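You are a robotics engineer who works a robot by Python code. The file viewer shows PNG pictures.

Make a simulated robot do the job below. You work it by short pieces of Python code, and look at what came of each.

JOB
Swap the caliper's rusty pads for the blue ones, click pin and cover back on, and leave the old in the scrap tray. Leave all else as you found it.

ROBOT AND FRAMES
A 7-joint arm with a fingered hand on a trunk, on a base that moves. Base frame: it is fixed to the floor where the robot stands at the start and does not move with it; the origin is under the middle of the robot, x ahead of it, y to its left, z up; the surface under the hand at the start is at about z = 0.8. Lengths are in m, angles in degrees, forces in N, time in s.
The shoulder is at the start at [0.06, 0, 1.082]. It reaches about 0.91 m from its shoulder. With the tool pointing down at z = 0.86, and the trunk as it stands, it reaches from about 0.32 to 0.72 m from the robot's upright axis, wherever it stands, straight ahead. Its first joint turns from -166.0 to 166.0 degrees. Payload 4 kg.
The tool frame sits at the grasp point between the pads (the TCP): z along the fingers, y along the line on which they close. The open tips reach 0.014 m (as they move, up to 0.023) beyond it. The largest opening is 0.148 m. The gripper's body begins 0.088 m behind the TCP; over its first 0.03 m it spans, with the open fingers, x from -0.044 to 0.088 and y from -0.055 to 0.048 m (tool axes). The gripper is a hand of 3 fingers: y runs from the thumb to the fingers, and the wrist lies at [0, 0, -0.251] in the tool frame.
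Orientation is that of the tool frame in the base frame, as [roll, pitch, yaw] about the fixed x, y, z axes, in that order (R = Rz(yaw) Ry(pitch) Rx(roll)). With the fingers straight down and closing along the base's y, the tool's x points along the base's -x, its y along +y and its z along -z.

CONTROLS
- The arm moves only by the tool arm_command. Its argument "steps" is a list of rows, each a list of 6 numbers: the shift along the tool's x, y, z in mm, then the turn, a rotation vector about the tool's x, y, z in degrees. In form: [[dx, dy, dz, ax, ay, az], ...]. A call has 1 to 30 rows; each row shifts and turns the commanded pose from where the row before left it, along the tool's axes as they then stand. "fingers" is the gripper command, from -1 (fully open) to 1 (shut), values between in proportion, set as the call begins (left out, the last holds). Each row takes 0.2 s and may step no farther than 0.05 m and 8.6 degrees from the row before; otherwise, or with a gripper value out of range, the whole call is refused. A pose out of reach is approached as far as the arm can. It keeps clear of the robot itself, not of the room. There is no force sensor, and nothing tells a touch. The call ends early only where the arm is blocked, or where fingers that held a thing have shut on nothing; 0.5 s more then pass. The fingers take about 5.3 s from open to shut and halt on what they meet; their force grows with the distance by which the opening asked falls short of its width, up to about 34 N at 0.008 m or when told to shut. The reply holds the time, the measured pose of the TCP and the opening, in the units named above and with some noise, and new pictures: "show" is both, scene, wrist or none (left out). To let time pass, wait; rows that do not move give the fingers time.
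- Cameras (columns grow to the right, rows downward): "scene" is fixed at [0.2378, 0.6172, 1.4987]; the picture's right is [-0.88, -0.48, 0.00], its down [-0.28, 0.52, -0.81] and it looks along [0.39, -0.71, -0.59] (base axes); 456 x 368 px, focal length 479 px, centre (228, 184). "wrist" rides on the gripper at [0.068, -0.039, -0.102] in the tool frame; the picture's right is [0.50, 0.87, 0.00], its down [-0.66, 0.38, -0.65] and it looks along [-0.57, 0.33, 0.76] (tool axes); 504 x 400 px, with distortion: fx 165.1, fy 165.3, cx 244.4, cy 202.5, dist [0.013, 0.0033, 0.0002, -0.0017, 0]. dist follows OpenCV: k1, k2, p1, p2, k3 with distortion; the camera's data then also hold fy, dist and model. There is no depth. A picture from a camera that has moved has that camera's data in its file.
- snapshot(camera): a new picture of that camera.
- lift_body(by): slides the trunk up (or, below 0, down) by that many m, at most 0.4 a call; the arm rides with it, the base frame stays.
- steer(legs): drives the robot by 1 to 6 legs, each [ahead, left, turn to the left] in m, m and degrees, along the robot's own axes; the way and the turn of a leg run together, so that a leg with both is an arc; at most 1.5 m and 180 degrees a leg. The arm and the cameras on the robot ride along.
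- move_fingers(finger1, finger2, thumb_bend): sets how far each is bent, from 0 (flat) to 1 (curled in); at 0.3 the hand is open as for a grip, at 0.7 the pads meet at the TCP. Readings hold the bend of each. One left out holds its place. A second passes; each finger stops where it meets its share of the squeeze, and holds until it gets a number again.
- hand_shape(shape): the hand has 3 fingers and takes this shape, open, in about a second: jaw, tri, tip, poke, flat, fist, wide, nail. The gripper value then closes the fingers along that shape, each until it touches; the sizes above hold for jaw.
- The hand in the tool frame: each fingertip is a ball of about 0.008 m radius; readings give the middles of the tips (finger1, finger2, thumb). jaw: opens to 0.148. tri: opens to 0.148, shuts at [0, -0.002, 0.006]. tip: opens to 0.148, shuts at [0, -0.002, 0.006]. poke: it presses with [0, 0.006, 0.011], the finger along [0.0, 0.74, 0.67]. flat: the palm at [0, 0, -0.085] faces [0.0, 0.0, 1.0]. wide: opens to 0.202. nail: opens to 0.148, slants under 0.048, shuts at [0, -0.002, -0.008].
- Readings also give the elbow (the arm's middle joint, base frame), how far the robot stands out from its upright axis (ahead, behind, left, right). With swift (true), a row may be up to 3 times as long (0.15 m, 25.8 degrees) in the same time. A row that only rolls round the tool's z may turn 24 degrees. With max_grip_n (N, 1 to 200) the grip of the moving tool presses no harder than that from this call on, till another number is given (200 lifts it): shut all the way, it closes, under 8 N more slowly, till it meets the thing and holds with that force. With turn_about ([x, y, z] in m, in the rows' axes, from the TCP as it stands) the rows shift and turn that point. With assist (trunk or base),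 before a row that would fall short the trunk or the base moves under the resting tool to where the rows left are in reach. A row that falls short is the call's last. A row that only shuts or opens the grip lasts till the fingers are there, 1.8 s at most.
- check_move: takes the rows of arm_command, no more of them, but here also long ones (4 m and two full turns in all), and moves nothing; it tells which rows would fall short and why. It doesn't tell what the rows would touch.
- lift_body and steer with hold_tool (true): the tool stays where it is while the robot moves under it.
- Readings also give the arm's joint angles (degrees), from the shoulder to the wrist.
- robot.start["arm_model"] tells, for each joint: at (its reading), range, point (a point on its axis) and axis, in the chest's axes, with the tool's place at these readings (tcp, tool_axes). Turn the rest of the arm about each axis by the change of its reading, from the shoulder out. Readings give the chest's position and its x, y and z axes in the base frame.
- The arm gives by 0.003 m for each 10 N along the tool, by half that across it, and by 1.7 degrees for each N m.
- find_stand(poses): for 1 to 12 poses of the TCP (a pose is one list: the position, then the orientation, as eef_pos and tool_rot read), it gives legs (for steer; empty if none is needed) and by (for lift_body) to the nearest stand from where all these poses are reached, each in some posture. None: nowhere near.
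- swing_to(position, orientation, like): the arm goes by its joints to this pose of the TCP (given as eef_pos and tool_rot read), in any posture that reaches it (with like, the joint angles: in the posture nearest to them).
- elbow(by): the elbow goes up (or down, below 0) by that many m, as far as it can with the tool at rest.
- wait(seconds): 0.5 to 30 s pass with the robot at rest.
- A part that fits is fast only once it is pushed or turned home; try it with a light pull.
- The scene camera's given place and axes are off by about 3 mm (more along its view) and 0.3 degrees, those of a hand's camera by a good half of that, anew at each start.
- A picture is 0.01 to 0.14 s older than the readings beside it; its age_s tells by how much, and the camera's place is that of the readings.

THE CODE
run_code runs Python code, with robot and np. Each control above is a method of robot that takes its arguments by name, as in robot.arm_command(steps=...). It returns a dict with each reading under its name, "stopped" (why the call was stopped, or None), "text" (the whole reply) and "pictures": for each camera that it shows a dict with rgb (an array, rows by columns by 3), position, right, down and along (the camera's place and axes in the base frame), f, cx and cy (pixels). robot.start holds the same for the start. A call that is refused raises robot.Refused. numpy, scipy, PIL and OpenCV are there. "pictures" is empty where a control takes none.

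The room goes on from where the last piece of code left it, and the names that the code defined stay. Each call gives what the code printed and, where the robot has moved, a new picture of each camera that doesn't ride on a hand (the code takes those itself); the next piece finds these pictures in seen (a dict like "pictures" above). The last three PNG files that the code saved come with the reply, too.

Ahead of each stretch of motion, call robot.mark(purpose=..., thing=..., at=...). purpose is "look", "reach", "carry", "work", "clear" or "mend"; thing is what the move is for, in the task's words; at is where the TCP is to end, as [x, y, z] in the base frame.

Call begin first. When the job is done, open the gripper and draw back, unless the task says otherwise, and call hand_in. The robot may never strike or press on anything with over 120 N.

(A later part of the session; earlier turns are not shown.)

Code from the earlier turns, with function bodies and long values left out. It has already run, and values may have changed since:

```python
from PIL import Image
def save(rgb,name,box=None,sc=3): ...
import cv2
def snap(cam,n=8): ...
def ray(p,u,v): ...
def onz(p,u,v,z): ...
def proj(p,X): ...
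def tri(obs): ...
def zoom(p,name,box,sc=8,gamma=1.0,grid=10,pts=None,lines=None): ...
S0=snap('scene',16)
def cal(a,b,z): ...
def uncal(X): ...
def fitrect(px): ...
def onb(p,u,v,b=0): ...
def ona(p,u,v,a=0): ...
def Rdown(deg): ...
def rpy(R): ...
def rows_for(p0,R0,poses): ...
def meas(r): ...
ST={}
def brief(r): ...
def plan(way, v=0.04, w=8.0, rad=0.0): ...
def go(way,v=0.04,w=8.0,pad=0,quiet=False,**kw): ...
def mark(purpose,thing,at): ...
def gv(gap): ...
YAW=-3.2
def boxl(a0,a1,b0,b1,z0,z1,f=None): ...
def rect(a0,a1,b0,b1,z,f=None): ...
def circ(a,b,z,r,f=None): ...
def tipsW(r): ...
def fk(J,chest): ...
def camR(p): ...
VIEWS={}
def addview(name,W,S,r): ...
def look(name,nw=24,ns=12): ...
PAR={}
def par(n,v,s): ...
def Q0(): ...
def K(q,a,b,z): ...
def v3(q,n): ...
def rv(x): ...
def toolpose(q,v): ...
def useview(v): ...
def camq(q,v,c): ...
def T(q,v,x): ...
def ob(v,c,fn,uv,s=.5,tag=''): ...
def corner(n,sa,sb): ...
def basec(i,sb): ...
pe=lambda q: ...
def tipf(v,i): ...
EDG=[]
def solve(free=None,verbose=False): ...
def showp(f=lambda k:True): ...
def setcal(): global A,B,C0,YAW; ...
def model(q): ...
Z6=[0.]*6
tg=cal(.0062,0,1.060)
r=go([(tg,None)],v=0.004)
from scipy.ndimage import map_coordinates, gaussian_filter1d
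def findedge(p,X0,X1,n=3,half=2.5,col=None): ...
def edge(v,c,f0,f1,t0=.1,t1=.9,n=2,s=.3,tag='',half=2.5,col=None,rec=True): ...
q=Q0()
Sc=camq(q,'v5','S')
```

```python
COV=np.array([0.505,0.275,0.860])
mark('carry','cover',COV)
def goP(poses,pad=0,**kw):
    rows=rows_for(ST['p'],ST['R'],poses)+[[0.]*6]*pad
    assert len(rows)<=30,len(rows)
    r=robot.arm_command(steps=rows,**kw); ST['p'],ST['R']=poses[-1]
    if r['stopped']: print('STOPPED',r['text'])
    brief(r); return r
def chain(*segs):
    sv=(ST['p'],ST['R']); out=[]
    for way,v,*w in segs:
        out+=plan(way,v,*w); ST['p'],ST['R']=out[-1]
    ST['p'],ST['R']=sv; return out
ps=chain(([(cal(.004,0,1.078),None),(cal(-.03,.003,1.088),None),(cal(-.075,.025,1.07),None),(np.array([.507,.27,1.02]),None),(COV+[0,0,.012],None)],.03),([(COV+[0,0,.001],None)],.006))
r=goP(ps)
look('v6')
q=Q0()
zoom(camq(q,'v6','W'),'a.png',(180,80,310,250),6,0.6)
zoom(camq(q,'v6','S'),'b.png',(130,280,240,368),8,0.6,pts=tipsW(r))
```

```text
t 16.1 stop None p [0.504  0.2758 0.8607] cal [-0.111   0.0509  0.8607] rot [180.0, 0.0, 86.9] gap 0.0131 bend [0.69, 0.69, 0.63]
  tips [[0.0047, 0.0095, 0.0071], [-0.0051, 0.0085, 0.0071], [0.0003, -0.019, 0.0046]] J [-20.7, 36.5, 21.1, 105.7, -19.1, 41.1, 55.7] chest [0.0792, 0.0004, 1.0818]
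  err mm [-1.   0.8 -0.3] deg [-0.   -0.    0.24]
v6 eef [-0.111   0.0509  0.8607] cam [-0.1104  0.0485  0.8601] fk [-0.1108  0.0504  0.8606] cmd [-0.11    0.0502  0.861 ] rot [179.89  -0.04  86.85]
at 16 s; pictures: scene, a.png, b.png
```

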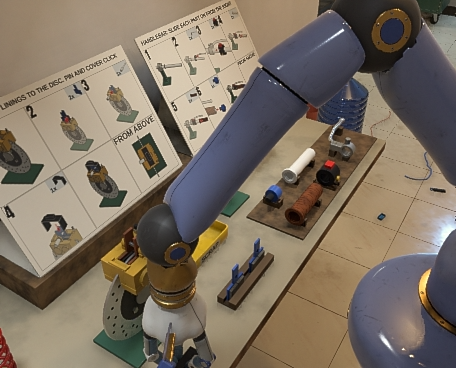

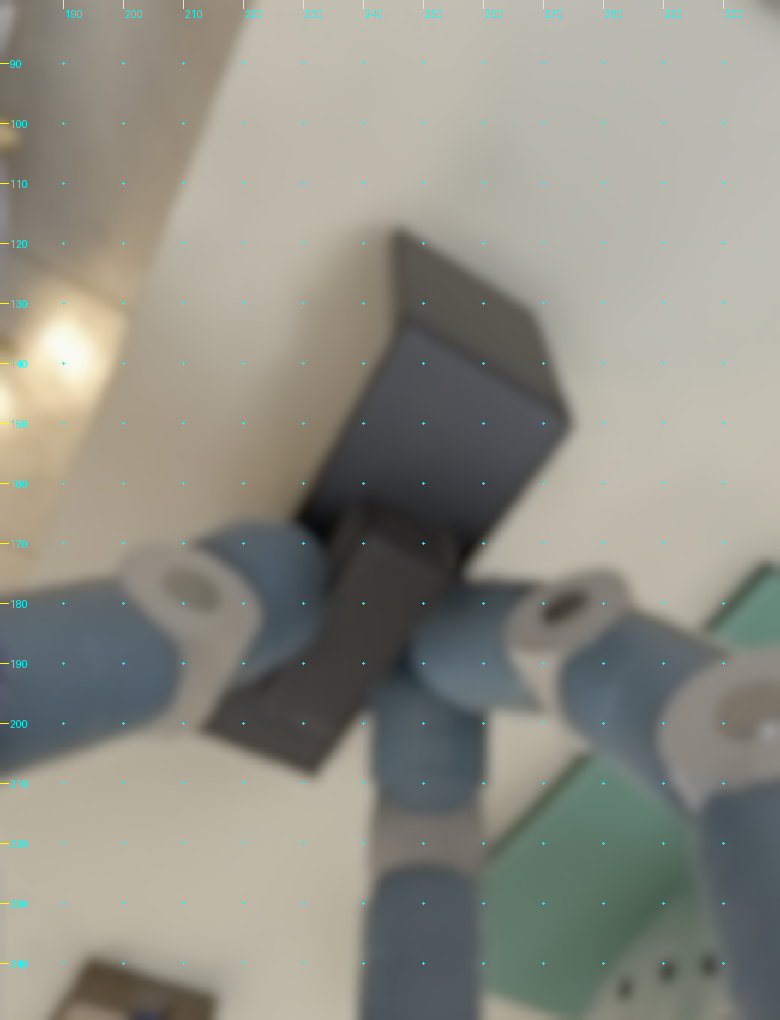

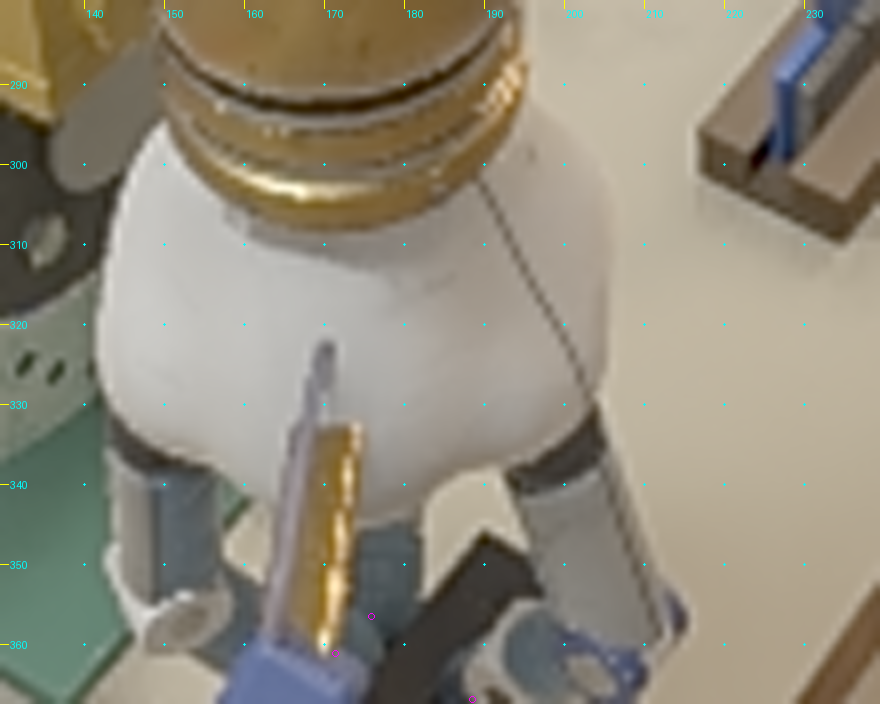

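```python
r=go([(COV+[0,0,-.002],None)],v=.003)
look('v7')
q=Q0()
zoom(camq(q,'v7','W'),'a.png',(130,80,400,320),4,0.6,lines=model(q),grid=20)
def shift(Wa,Wb,box,mode=cv2.MOTION_TRANSLATION):
    x0,y0,x1,y1=box; g=lambda W:W['rgb'].mean(2).astype(np.float32)
    M=np.array([[1,0,x0],[0,1,y0]],np.float32)
    cc,M=cv2.findTransformECC(g(Wa)[y0:y1,x0:x1].copy(),g(Wb),M,mode,(3,100,1e-6),None,1)
    return np.round(M[:,2]-[x0,y0],2),round(cc,3)
for b in [(238,110,280,160),(208,195,240,214),(183,234,222,270),(296,168,315,186)]: print(b,shift(VIEWS['v6']['W'],VIEWS['v7']['W'],b))
print(shift(VIEWS['v6']['S'],VIEWS['v7']['S'],(150,230,195,310)))
print(proj(S0,[COV+[0,0,.2],COV+[0,0,.197]]))
```

```text
t 16.9 stop None p [0.5048 0.2752 0.8573] cal [-0.1102  0.0504  0.8573] rot [180.0, 0.0, 86.9] gap 0.0131 bend [0.69, 0.69, 0.63]
  tips [[0.0047, 0.0095, 0.0071], [-0.0051, 0.0085, 0.0071], [0.0003, -0.019, 0.0046]] J [-20.8, 36.7, 20.9, 105.7, -19.2, 40.9, 55.8] chest [0.0792, 0.0004, 1.0818]
  err mm [-0.2  0.2 -0.7] deg [-0.   -0.    0.24]
v7 eef [-0.1102  0.0504  0.8573] cam [-0.1112  0.0498  0.8584] fk [-0.1102  0.0498  0.8588] cmd [-0.11    0.0502  0.858 ] rot [179.96  -0.05  86.82]
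(238, 110, 280, 160) (array([0.07, 0.02]), 1.0)
(208, 195, 240, 214) (array([0.  , 0.02]), 1.0)
(183, 234, 222, 270) (array([-0.4 ,  1.18]), 0.998)
(296, 168, 315, 186) (array([0.4 , 1.02]), 0.998)
(array([0.01, 1.34]), 0.945)
[[172.6511 263.946 ]
 [172.8127 265.6238]]
at 17 s; pictures: scene, a.png
```

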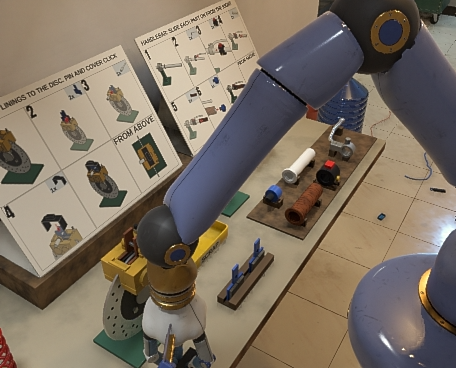

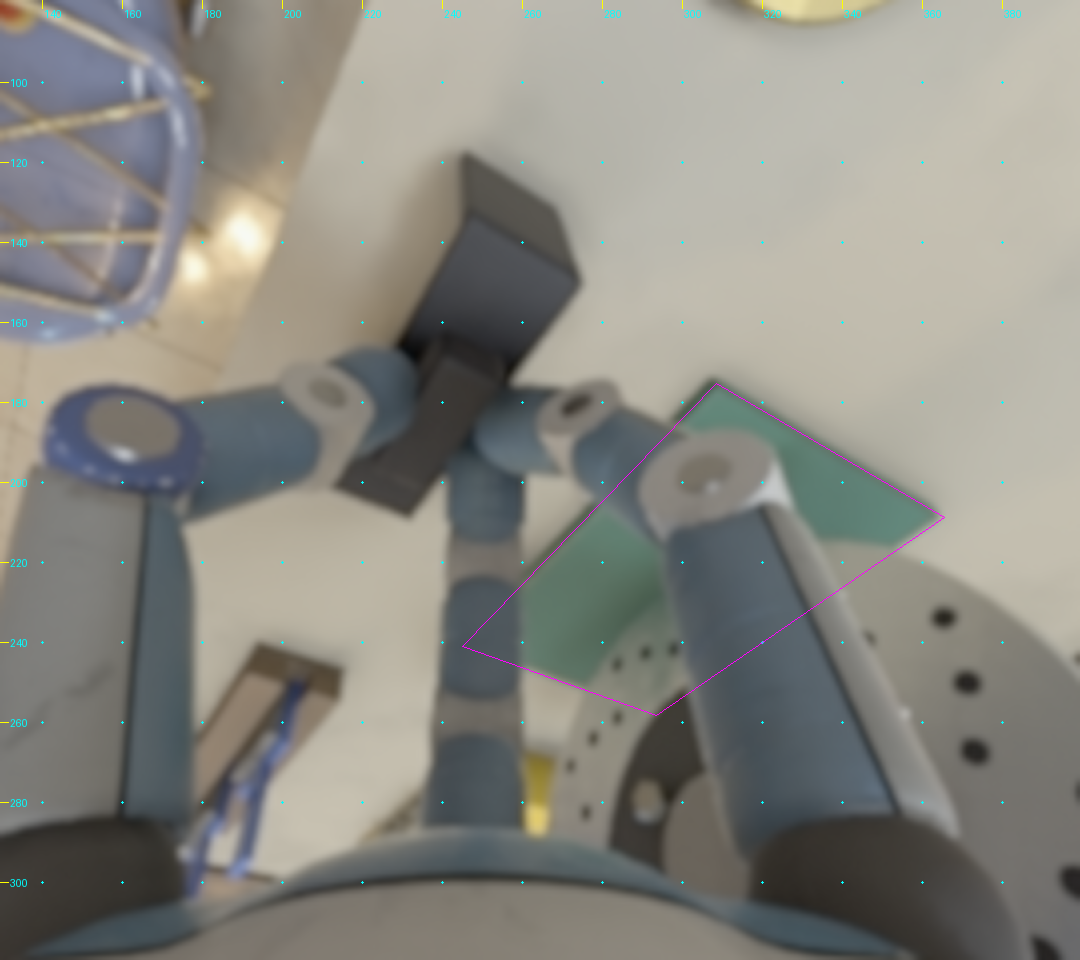

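```python
mark('clear','cover',COV+[0,0,.04])
COVPOSE=(ST['p'].copy(),ST['R'].copy())
r=robot.arm_command(steps=[Z6],fingers=gv(0.040)); brief(r)
look('v8',12,4)
print(shift(VIEWS['v7']['W'],VIEWS['v8']['W'],(238,110,280,155)))
tg=cal(-.0365,.008,1.045)
mark('reach','pin',tg)
r=go([(COV+[0,0,.03],None),(np.array([.50,.265,.98]),Rdown(YAW-62)),(np.array([.51,.252,1.035]),Rdown(YAW-38)),(cal(-.07,.015,1.055),Rdown(YAW-14)),(tg,Rdown(YAW))],v=.035)
look('v9')
q=Q0()
zoom(camq(q,'v9','W'),'a.png',(195,100,315,220),9,0.6)
zoom(camq(q,'v9','S'),'b.png',(90,190,190,290),10,0.6,pts=tipsW(r))
```

```text
t 18.1 stop None p [0.5047 0.2753 0.8574] cal [-0.1103  0.0505  0.8574] rot [180.0, 0.0, 86.9] gap 0.0406 bend [0.59, 0.59, 0.6]
  tips [[0.0241, 0.0145, 0.0065], [-0.0252, 0.0144, 0.0061], [0.0003, -0.0277, 0.0063]] J [-20.8, 36.7, 21.0, 105.7, -19.2, 40.9, 55.8] chest [0.0792, 0.0004, 1.0818]
  err mm [-0.3  0.3 -0.6] deg [-0.   -0.    0.24]
v8 eef [-0.1103  0.0505  0.8574] cam [-0.1113  0.0499  0.8585] fk [-0.1107  0.0505  0.859 ] cmd [-0.11    0.0502  0.858 ] rot [179.96  -0.06  86.82]
(array([4.95, 2.55]), 0.986)
t 21.3 stop None p [0.5748 0.2306 1.0462] cal [-0.0377  0.0099  1.0462] rot [-179.8, 0.1, 176.7] gap 0.0395 bend [0.59, 0.59, 0.6]
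  tips [[0.0241, 0.0145, 0.0065], [-0.0237, 0.014, 0.0056], [0.0003, -0.0277, 0.0063]] J [2.3, 30.8, 44.2, 84.8, -22.1, 73.3, -42.6] chest [0.0791, 0.0003, 1.0823]
  err mm [-1.1  2.   1.2] deg [-0.21 -0.09  0.02]
v9 eef [-0.0377  0.0099  1.0462] cam [-0.0371  0.009   1.0452] fk [-0.0377  0.009   1.0458] cmd [-0.0365  0.008   1.045 ] rot [-179.8     0.13  176.86]
at 21 s; pictures: scene, a.png, b.png
```

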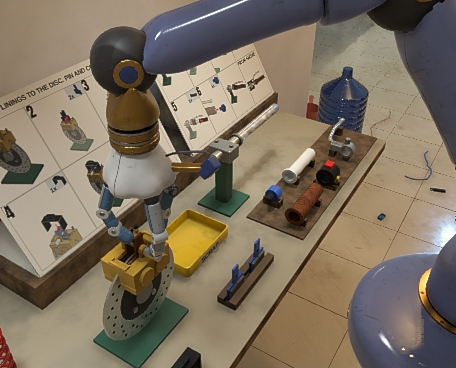

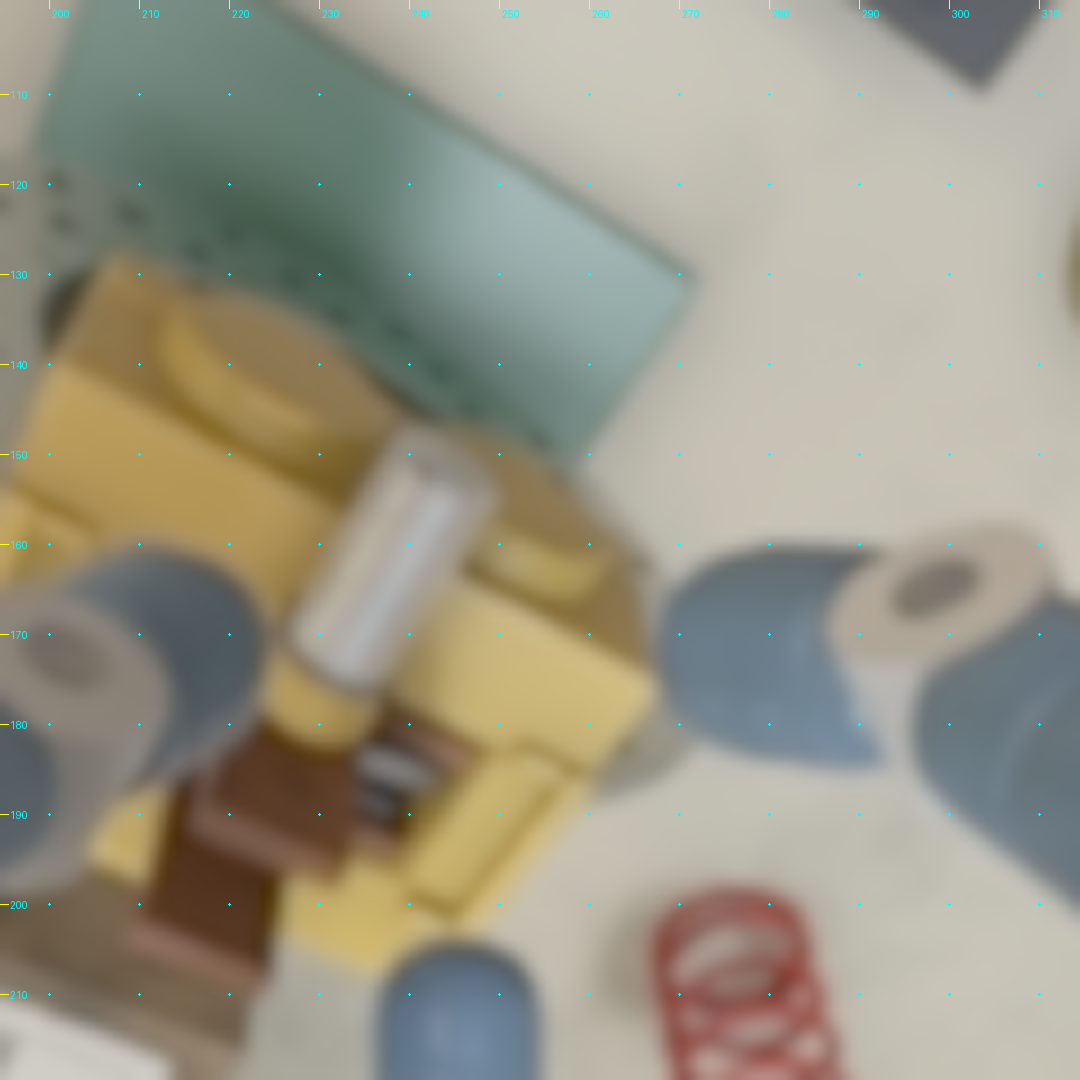

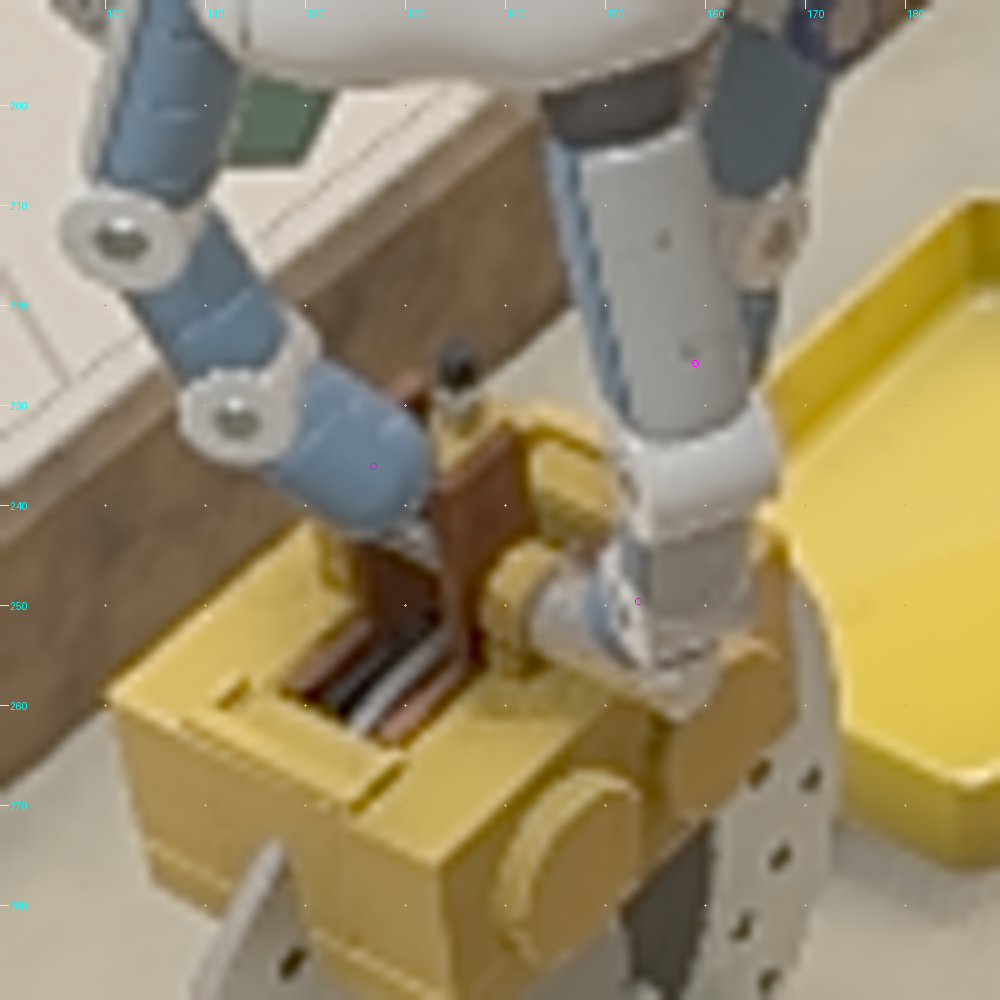

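```python
q=Q0()
zoom(camq(q,'v8','W'),'a.png',(180,80,310,250),6,0.6)
zoom(camq(q,'v9','W'),'b.png',(180,50,340,220),6,0.6,lines=model(q))
zoom(camq(q,'v9','S'),'c.png',(150,320,220,368),12,0.6)
```

```text
at 21 s; pictures: a.png, b.png, c.png
```

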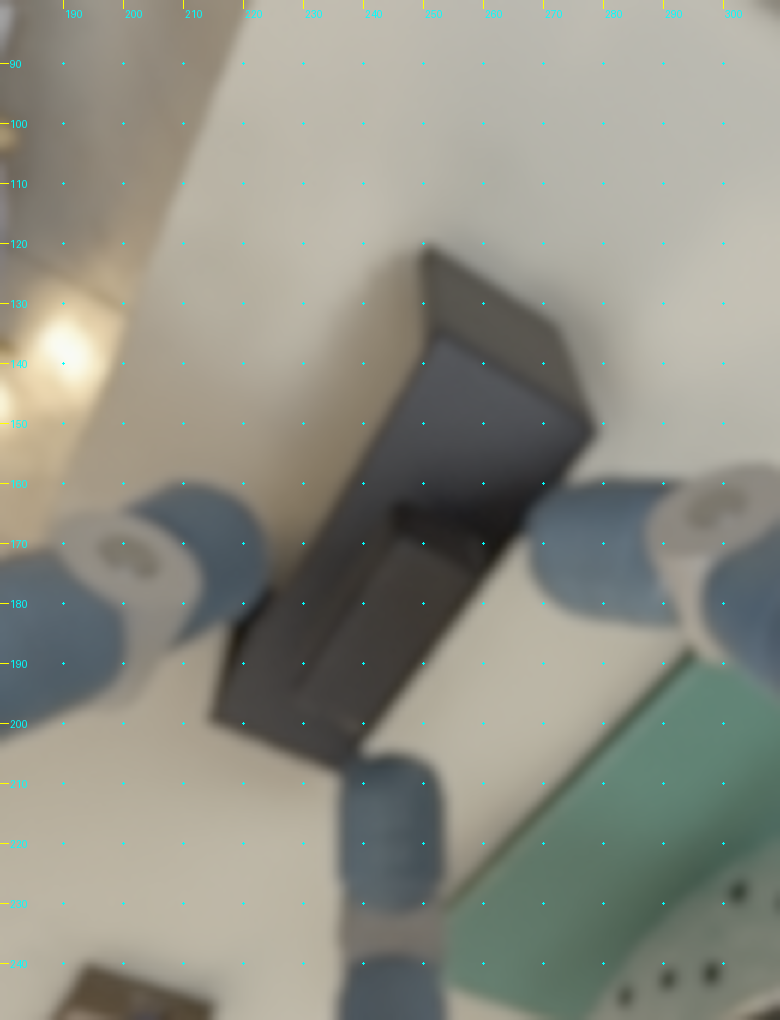

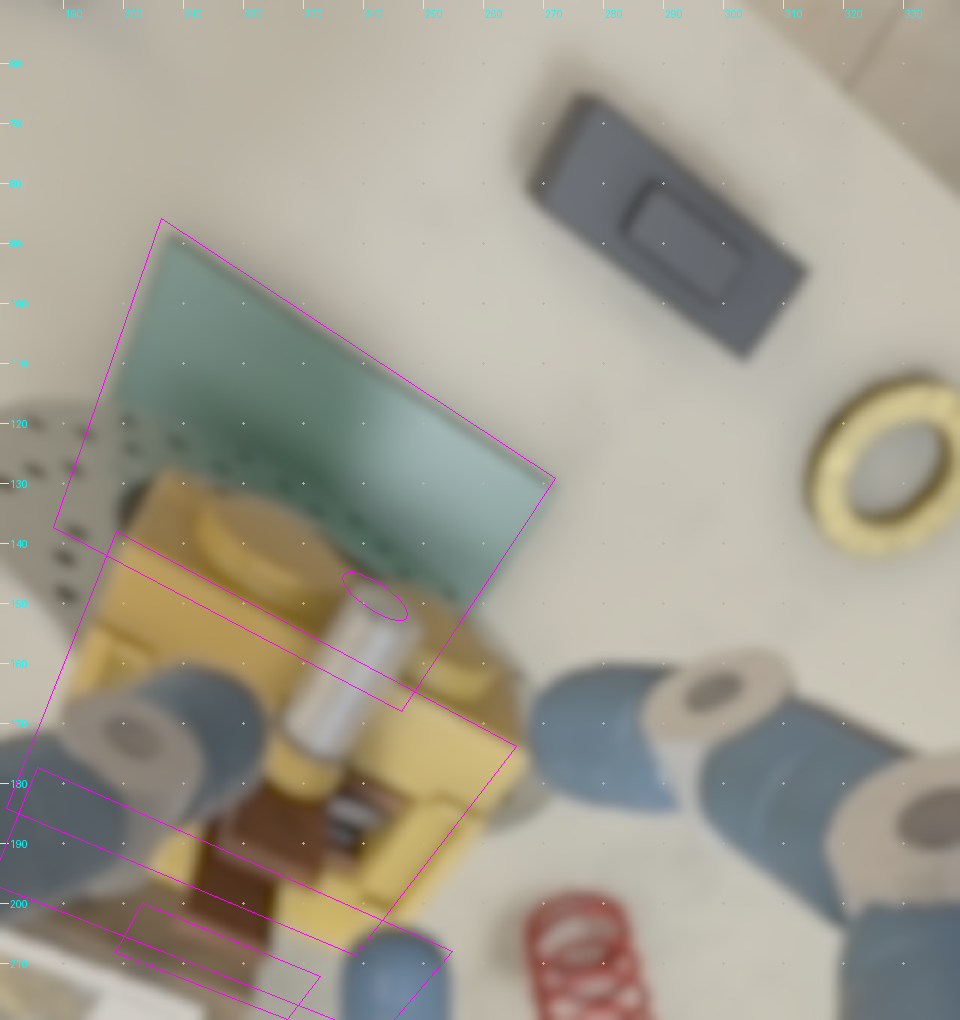

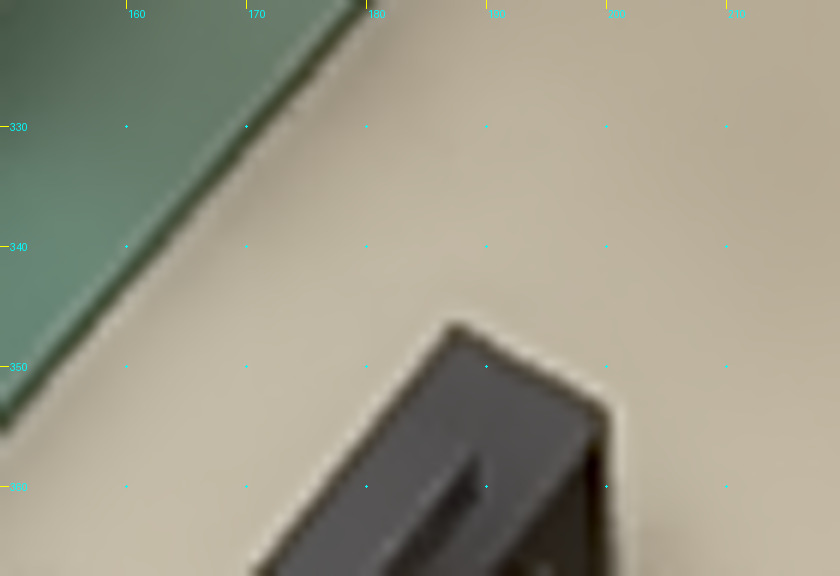

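```python
par('tz',.798,.003)
def baseb(i,sb): return lambda q:K(q,q['ba%d'%i],sb*q['bb'],q['tz'])
ob('v9','W',corner('bod',-1,1),(268,175.7),.7,'bod');ob('v9','W',corner('bod',-1,-1),(200.3,139.7),.7,'bod')
ob('v9','W',pe,(244,151.3),.7,'pin')
for k in PAR:
    if k[0]=='v' and '_r' not in k: PAR[k]['s']=.0005
solve()
edge('v9','W',baseb(0,1),baseb(0,-1),.05,.95,n=3,tag='base a0')
edge('v9','W',basec(0,1),basec(1,1),.06,.4,n=1,tag='base b1')
edge('v9','W',basec(0,-1),basec(1,-1),.06,.4,n=1,tag='base b0')
edge('v9','W',corner('bod',-1,1),corner('bod',-1,-1),.05,.28,n=1,tag='bod a0')
edge('v9','W',corner('bod',-1,1),corner('bod',-1,-1),.6,.95,n=1,tag='bod a0')
edge('v9','W',corner('bod',-1,-1),corner('bod',1,-1),.05,.3,n=1,tag='bod b0',col=[1,0,-1])
edge('v9','W',corner('bod',-1,1),corner('bod',1,1),.05,.25,n=1,tag='bod b1',col=[1,0,-1])
for v in ('v6','v7'):
    edge(v,'W',baseb(0,1),baseb(0,-1),.45,.65,n=1,tag='base a0')
    edge(v,'W',baseb(0,1),baseb(0,-1),.02,.1,n=1,tag='base a0')
    edge(v,'W',baseb(0,1),baseb(1,1),.06,.9,n=3,tag='base b1')
edge('v0','S',baseb(0,1),baseb(0,-1),.1,.95,n=3,tag='base a0',s=.2)
edge('v0','S',baseb(0,1),baseb(1,1),.15,.95,n=2,tag='base b1',s=.2)
edge('v0','S',basec(0,-1),basec(1,-1),.05,.45,n=1,tag='base b0',s=.2)
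edge('v0','S',basec(1,1),basec(1,-1),.03,.15,n=1,tag='base a1',s=.2)
ob('v9','S',tipf('v9',1),(126.6,236),.6,'tip')
solve(verbose=True); showp(lambda k:k[0]!='v' or '_r' not in k); setcal()
```

```text
cost 88.2 n 125
v0 S cov [-0.36  0.22]
v0 S cov [0.06 0.44]
v0 S cov [0.46 0.01]
v0 S cov [-0.04  0.62]
v0 S rib [-0.07 -0.21]
v0 S rib [-0.03 -0.07]
v0 S rib [ 0.15 -0.04]
v0 S rib [-0.    0.58]
v0 S bod [0.27 0.14]
v0 S bod [-0.25 -0.2 ]
v0 S bod [-0.39 -0.6 ]
v2 W cov [1.19 0.12]
v2 W cov [ 1.01 -0.07]
v2 W cov [-0.13  0.45]
v2 W cov [0.4  0.62]
v2 W rib [0.73 0.21]
v2 W rib [0.74 0.18]
v2 W bod [ 0.05 -0.11]
v2 W bod [0.21 0.41]
v0 S base [-0.66 -0.28]
v0 S base [ 0.43 -0.14]
v0 S base [0.07 0.58]
v2 W base [-0.48 -0.75]
v2 W base [0.42 0.19]
v0 W base [0.51 0.24]
v0 W base [0.01 0.99]
v0 S pin [-0.24 -0.33]
v2 W pin [ 0.33 -0.23]
v2 S tip [ 0.33 -1.31]
v2 S tip [-0.29  0.79]
v2 S tip [-0.03 -1.13]
v2 W tip [-1.03  0.59]
v2 W tip [ 0.15 -1.24]
v2 W tip [1.62 0.64]
v9 W bod [-0.3  -0.23]
v9 W bod [ 0.5  -0.03]
v9 W pin [ 0.2  -0.55]
v9 S tip [0.53 0.11]
v2 W base a0 [-0.13 -0.06]
v2 W base a1 [0.15 0.06]
v2 W base b [0.8]
v2 W base b [0.41]
v2 W bod b [ 0.21 -0.29]
v2 W bod a0 [0.16 0.09]
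v2 W bod a1 [0.67]
v2 W cov a1 [0.17]
v2 W cov b0 [0.22]
v2 W cov b1 [0.28]
v3 W base a0 [-0.12  0.04]
v3 W base a1 [0.15 0.06]
v3 W base b [-1.48]
v3 W base b [0.15]
v3 W bod b [ 0.22 -0.42]
v3 W bod a0 [-0.15  0.2 ]
v3 W bod a1 [-0.2]
v3 W cov b0 [-0.03]
v3 W cov b1 [0.29]
v4 W base a0 [-0.12 -0.03]
v4 W base a1 [0.09 0.  ]
v4 W base b [0.24]
v4 W bod b [ 0.22 -0.54]
v4 W bod a0 [-0.    0.18]
v4 W bod a1 [-0.18]
v4 W cov a1 [0.16]
v4 W cov b0 [0.03]
v4 W cov b1 [0.03]
v5 W base a0 [-0.3  -0.12]
v5 W base a1 [-0.07 -0.15]
v5 W base b [0.55]
v5 W base b [0.17]
v5 W bod b [ 0.05 -0.4 ]
v5 W bod a0 [0.14 0.3 ]
v5 W bod a1 [0.03]
v9 W base a0 [-0.01  0.24  0.38]
v9 W base b1 [0.15]
v9 W base b0 [0.19]
v9 W bod a0 [-0.24]
v9 W bod a0 [-0.26]
v9 W bod b0 [-0.29]
v9 W bod b1 [0.57]
v6 W base a0 [-0.09]
v6 W base a0 [0.11]
v6 W base b1 [-0.03 -0.09 -0.04]
v7 W base a0 [-0.27]
v7 W base a0 [0.07]
v7 W base b1 [ 0.09 -0.06 -0.01]
v0 S base a0 [ 0.04 -0.02  0.  ]
v0 S base b1 [0.04 0.01]
v0 S base b0 [-0.01]
v0 S base a1 [0.03]
cost 107.5 n 153
sx -0.31±2.25; srx -0.12±0.14; wx 0.26±0.56; wrx 0.01±0.09; sy -3.03±2.45; sry 0.28±0.13; wy -1.52±0.47; wry 0.11±0.10; sz -0.98±1.52; srz -0.07±0.19; wz -2.75±0.79; wrz -0.08±0.12; cx 610.78±0.39; cy 219.64±0.39; cyaw -3.26±0.17; cov_a 12.47±0.19; cov_b 35.53±0.20; cov_z 1028.36±0.71; rib_a 5.69±0.28; rib_b 14.67±0.30; rib_z 1039.47±0.78; bod_a 31.50±0.16; bod_b 40.13±0.22; bod_z 987.38±0.81; ba0 -40.28±0.37; ba1 59.84±0.46; bb 69.91±0.29; bz 805.70±1.08; pin_a0 -47.21±0.57; pin_z 997.81±1.19; v0_x 0.02±0.49; v0_y 0.08±0.50; v0_z 0.10±0.50; v2_x 0.20±0.29; v2_y -0.89±0.32; v2_z 0.06±0.40; v3_x 0.23±0.29; v3_y 0.03±0.29; v3_z 0.27±0.40; v4_x -0.51±0.29; v4_y 0.35±0.29; v4_z -0.10±0.39; v5_x -0.25±0.30; v5_y 0.46±0.32; v5_z -0.12±0.46; tz 801.04±0.94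; v9_x 0.04±0.40; v9_y -0.52±0.48; v9_z -0.29±0.46; v6_x -0.03±0.34; v6_y 0.24±0.31; v6_z -0.10±0.38; v7_x 0.17±0.35; v7_y -0.03±0.31; v7_z 0.12±0.38
at 21 s; pictures: none, as the robot has not moved
```

```python
PAR['tz']['v0']=.8; PAR['tz']['s']=.001
ST['p']=ST['p']+[-.0008,.0007,.0002]; ST['R']=rv([0,0,np.radians(.15)])@ST['R']
tg=cal(-.0360,.0075,1.0063)
mark('reach','pin',tg)
r=go([(cal(-.0365,.0075,1.025),Rdown(YAW)),(tg,None)],v=0.01,fingers=gv(0.036),max_grip_n=20)
look('v10')
q=Q0()
def pinl(q): 
    f=lambda a,b,z:K(q,a,b,z)
    return circ(q['pin_a0'],0,q['pin_z'],.006,f)+circ(-.0215,0,q['pin_z'],.006,f)+rect(-q['bod_a'],q['bod_a'],-q['bod_b'],q['bod_b'],q['bod_z'],f)
zoom(camq(q,'v10','W'),'a.png',(185,120,305,240),9,0.6,lines=pinl(q),pts=tipsW(r))
zoom(camq(q,'v10','S'),'b.png',(90,200,190,300),10,0.6,pts=tipsW(r))
print([uncal(t) for t in tipsW(r)])
```

```text
t 22.7 stop None p [0.5758 0.2287 1.0063] cal [-0.0354  0.0071  1.0063] rot [-179.7, 0.2, 176.6] gap 0.0355 bend [0.6, 0.6, 0.61]
  tips [[0.0234, 0.014, 0.0068], [-0.0225, 0.013, 0.0059], [-0.0002, -0.0257, 0.0063]] J [1.7, 32.8, 42.7, 89.0, -23.8, 67.4, -41.1] chest [0.0792, 0.0003, 1.0823]
  err mm [ 0.5 -0.5  0. ] deg [-0.31 -0.18 -0.14]
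v10 eef [-0.0354  0.0071  1.0063] cam [-0.036   0.0083  1.0064] fk [-0.0362  0.0083  1.006 ] cmd [-0.036   0.0075  1.0063] rot [-179.73    0.22  176.68]
[array([-0.0588,  0.0211,  0.9993]), array([-0.0129,  0.02  ,  1.0004]), array([-0.0353, -0.0187,  1.0001])]
at 23 s; pictures: scene, a.png, b.png
```

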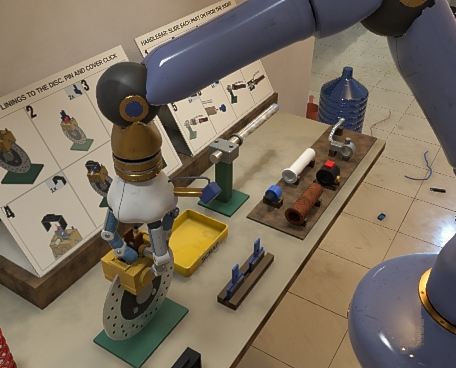

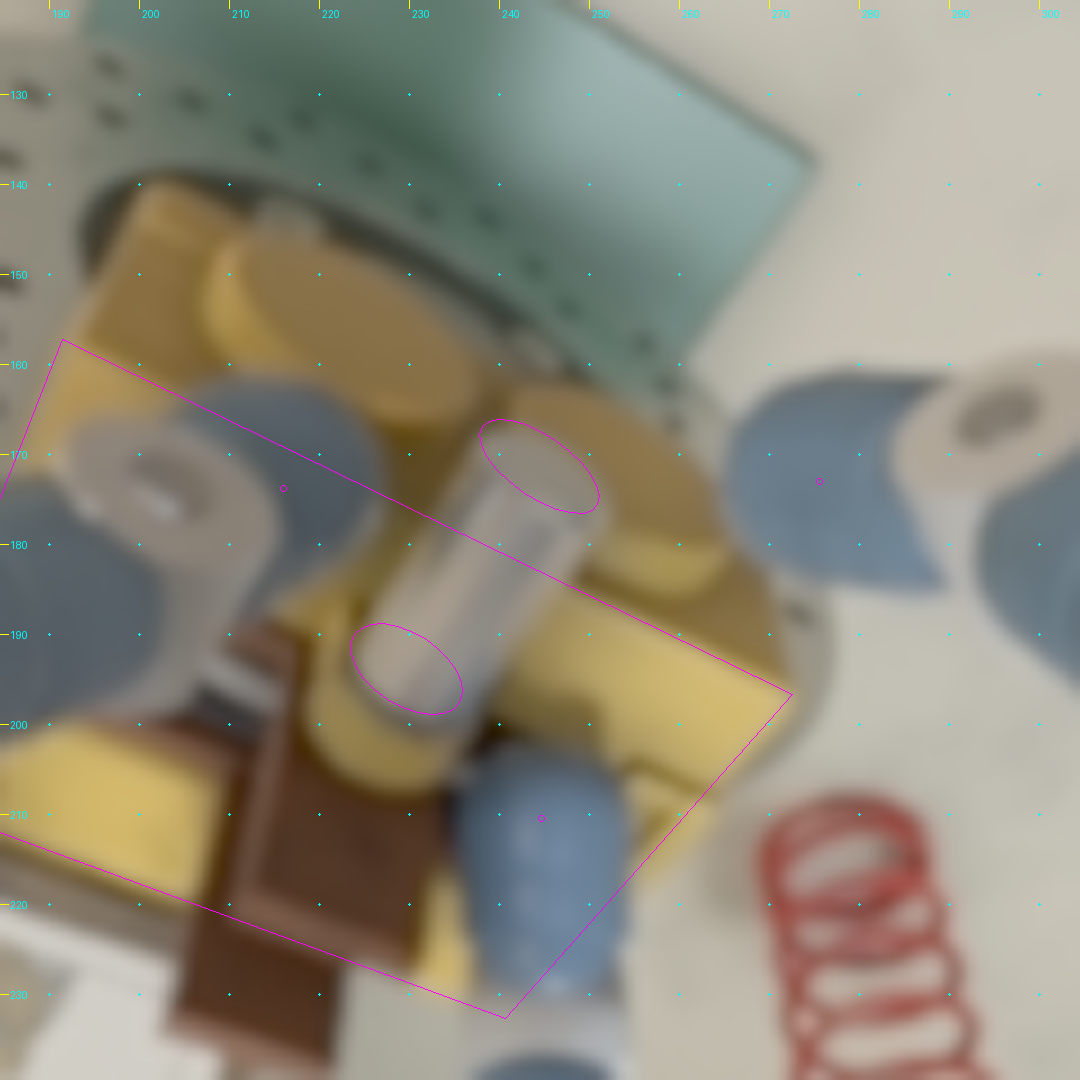

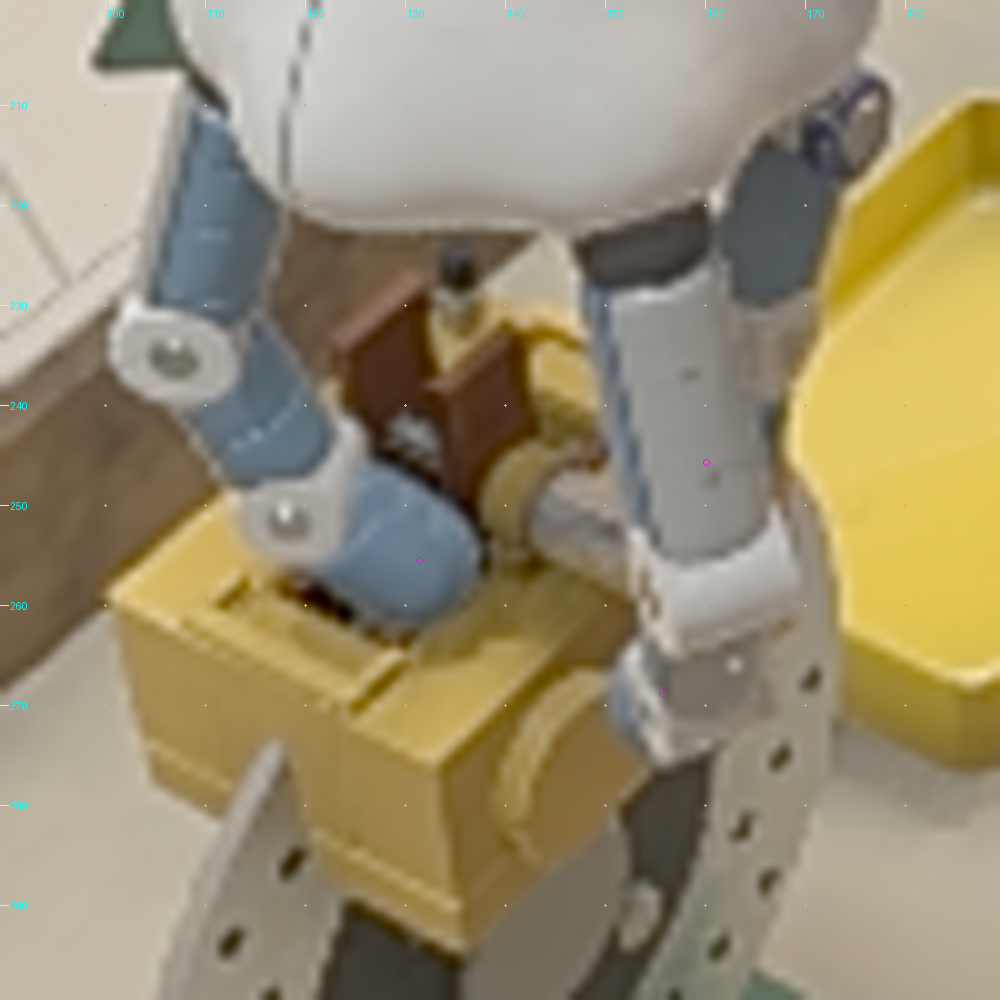

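```python
r=robot.arm_command(steps=[Z6],fingers=1.0,max_grip_n=20); brief(r)
look('v11')
q=Q0()
zoom(camq(q,'v11','W'),'a.png',(185,120,305,240),9,0.6,lines=pinl(q),pts=tipsW(r))
zoom(camq(q,'v11','S'),'b.png',(90,200,190,300),10,0.6,pts=tipsW(r))
print([uncal(t) for t in tipsW(r)])
print(shift(VIEWS['v10']['W'],VIEWS['v11']['W'],(192,135,262,160)),shift(VIEWS['v10']['W'],VIEWS['v11']['W'],(195,212,230,240)))
```

```text
t 25.3 stop None p [0.576  0.229  1.0063] cal [-0.0353  0.0074  1.0063] rot [-179.7, 0.2, 176.6] gap 0.0145 bend [0.71, 0.71, 0.63]
  tips [[0.0055, 0.0043, 0.0044], [-0.0049, 0.0043, 0.0041], [-0.0001, -0.0183, 0.0057]] J [1.7, 32.8, 42.7, 89.0, -23.7, 67.4, -41.1] chest [0.0793, 0.0004, 1.0822]
  err mm [ 0.7 -0.2  0. ] deg [-0.31 -0.18 -0.14]
v11 eef [-0.0353  0.0074  1.0063] cam [-0.0358  0.0085  1.0065] fk [-0.0365  0.0086  1.006 ] cmd [-0.036   0.0075  1.0063] rot [-179.75    0.2   176.68]
[array([-0.0407,  0.0117,  1.0019]), array([-0.0303,  0.0116,  1.0022]), array([-0.0352, -0.011 ,  1.0007])]
(array([-0.35, -0.19]), 0.994) (array([-0.29,  0.18]), 0.999)
at 25 s; pictures: scene, a.png, b.png
```

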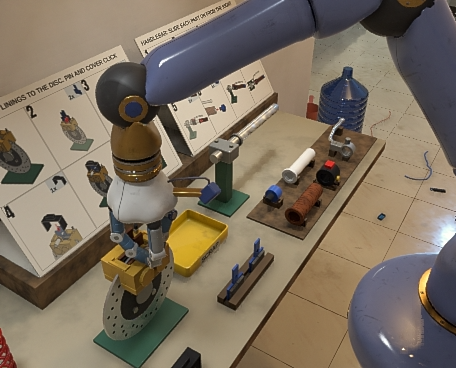

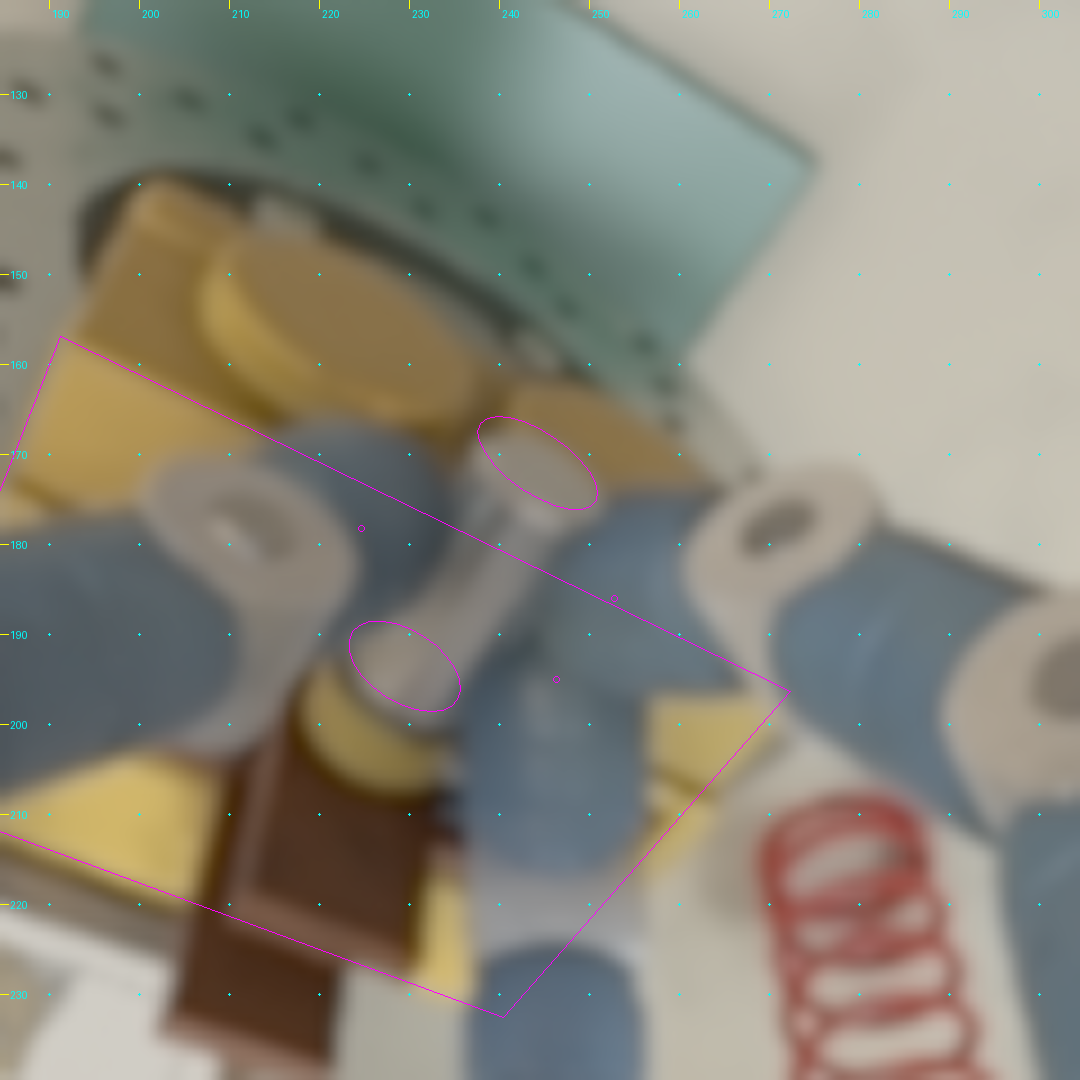

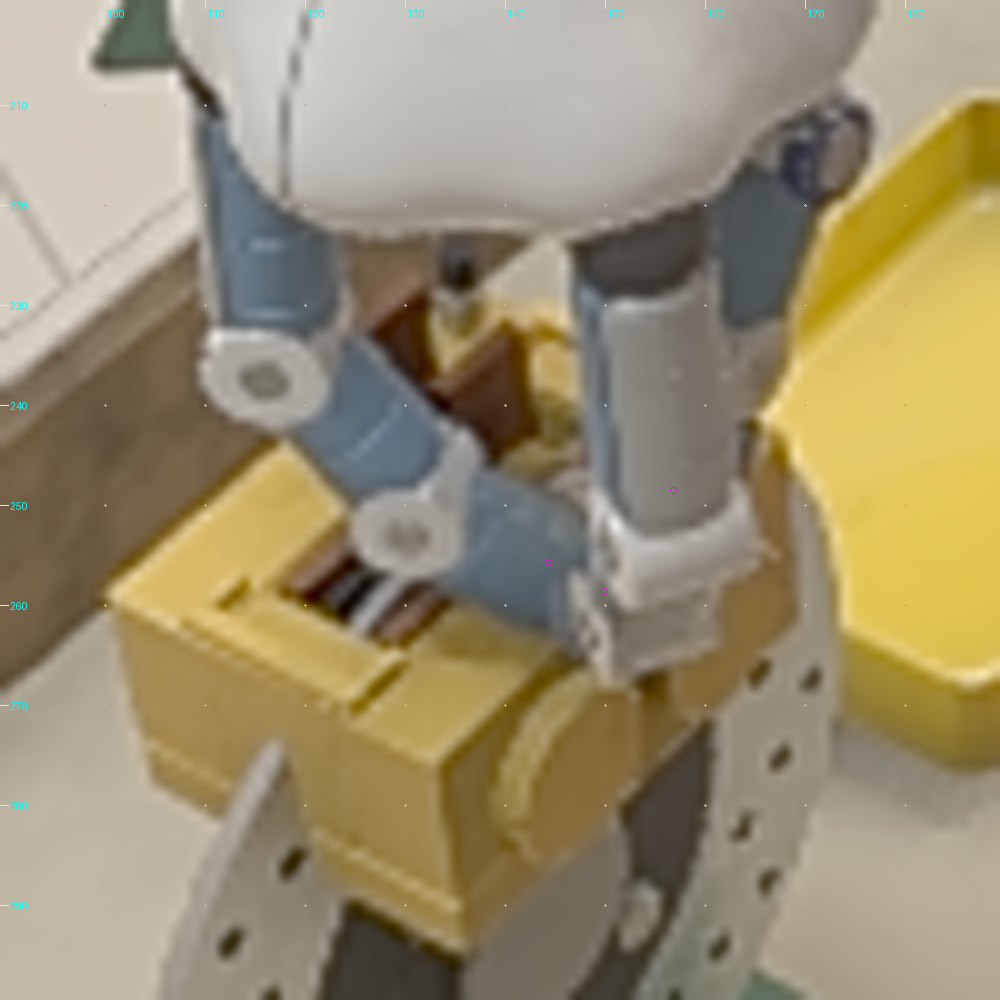

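```python
def side(files,name):
    ims=[Image.open(f) for f in files]; o=Image.new('RGB',(sum(i.width for i in ims),max(i.height for i in ims))); x=0
    for i in ims: o.paste(i,(x,0)); x+=i.width
    o.save(name)
from scipy.ndimage import gaussian_filter
def sharp(p,sig=1.15,it=25):
    d=dict(p); y=np.clip(p['rgb'],1,255); x=y.copy()
    for _ in range(it): x*=gaussian_filter(y/gaussian_filter(x,(sig,sig,0)),(sig,sig,0))
    d['rgb']=x; return d
zoom(sharp(camq(q,'v10','W')),'/tmp/1.png',(205,155,275,225),10,0.6,pts=tipsW(VIEWS['v10']['r']))
zoom(sharp(camq(q,'v11','W')),'/tmp/2.png',(205,155,275,225),10,0.6,pts=tipsW(r))
side(['/tmp/1.png','/tmp/2.png'],'a.png')
zoom(camq(q,'v0','S'),'b.png',(315,20,425,105),10,0.7,pts=tipsW(robot.start))
print(r['text'])
```

```text
t: 25.3
eef_pos: [0.576, 0.229, 1.0063]
tool_rot: [-179.7, 0.2, 176.6]
finger_gap: 0.0145
shape: jaw
bend: [0.71, 0.71, 0.63]
fingertips: [[0.0055, 0.0043, 0.0044], [-0.0049, 0.0043, 0.0041], [-0.0001, -0.0183, 0.0057]]
joint angles: [1.7, 32.8, 42.7, 89.0, -23.7, 67.4, -41.1]
elbow: [0.3461, 0.0209, 1.3489]
joints allow a turn about the tool's z of: [240.0, -160.0]
trunk travel left (down, up): [-0.517, 0.073]
robot x, y, heading: [0.0814, 0.001, 0.1]
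stands out: [0.548, 0.324, 0.326, 0.261]
chest position: [0.0793, 0.0004, 1.0822]
chest axes: [[1.0, 0.0, -0.0003], [0.0, 1.0, -0.0002], [0.0003, 0.0002, 1.0]]
at 25 s; pictures: 2.png, a.png, b.png
```

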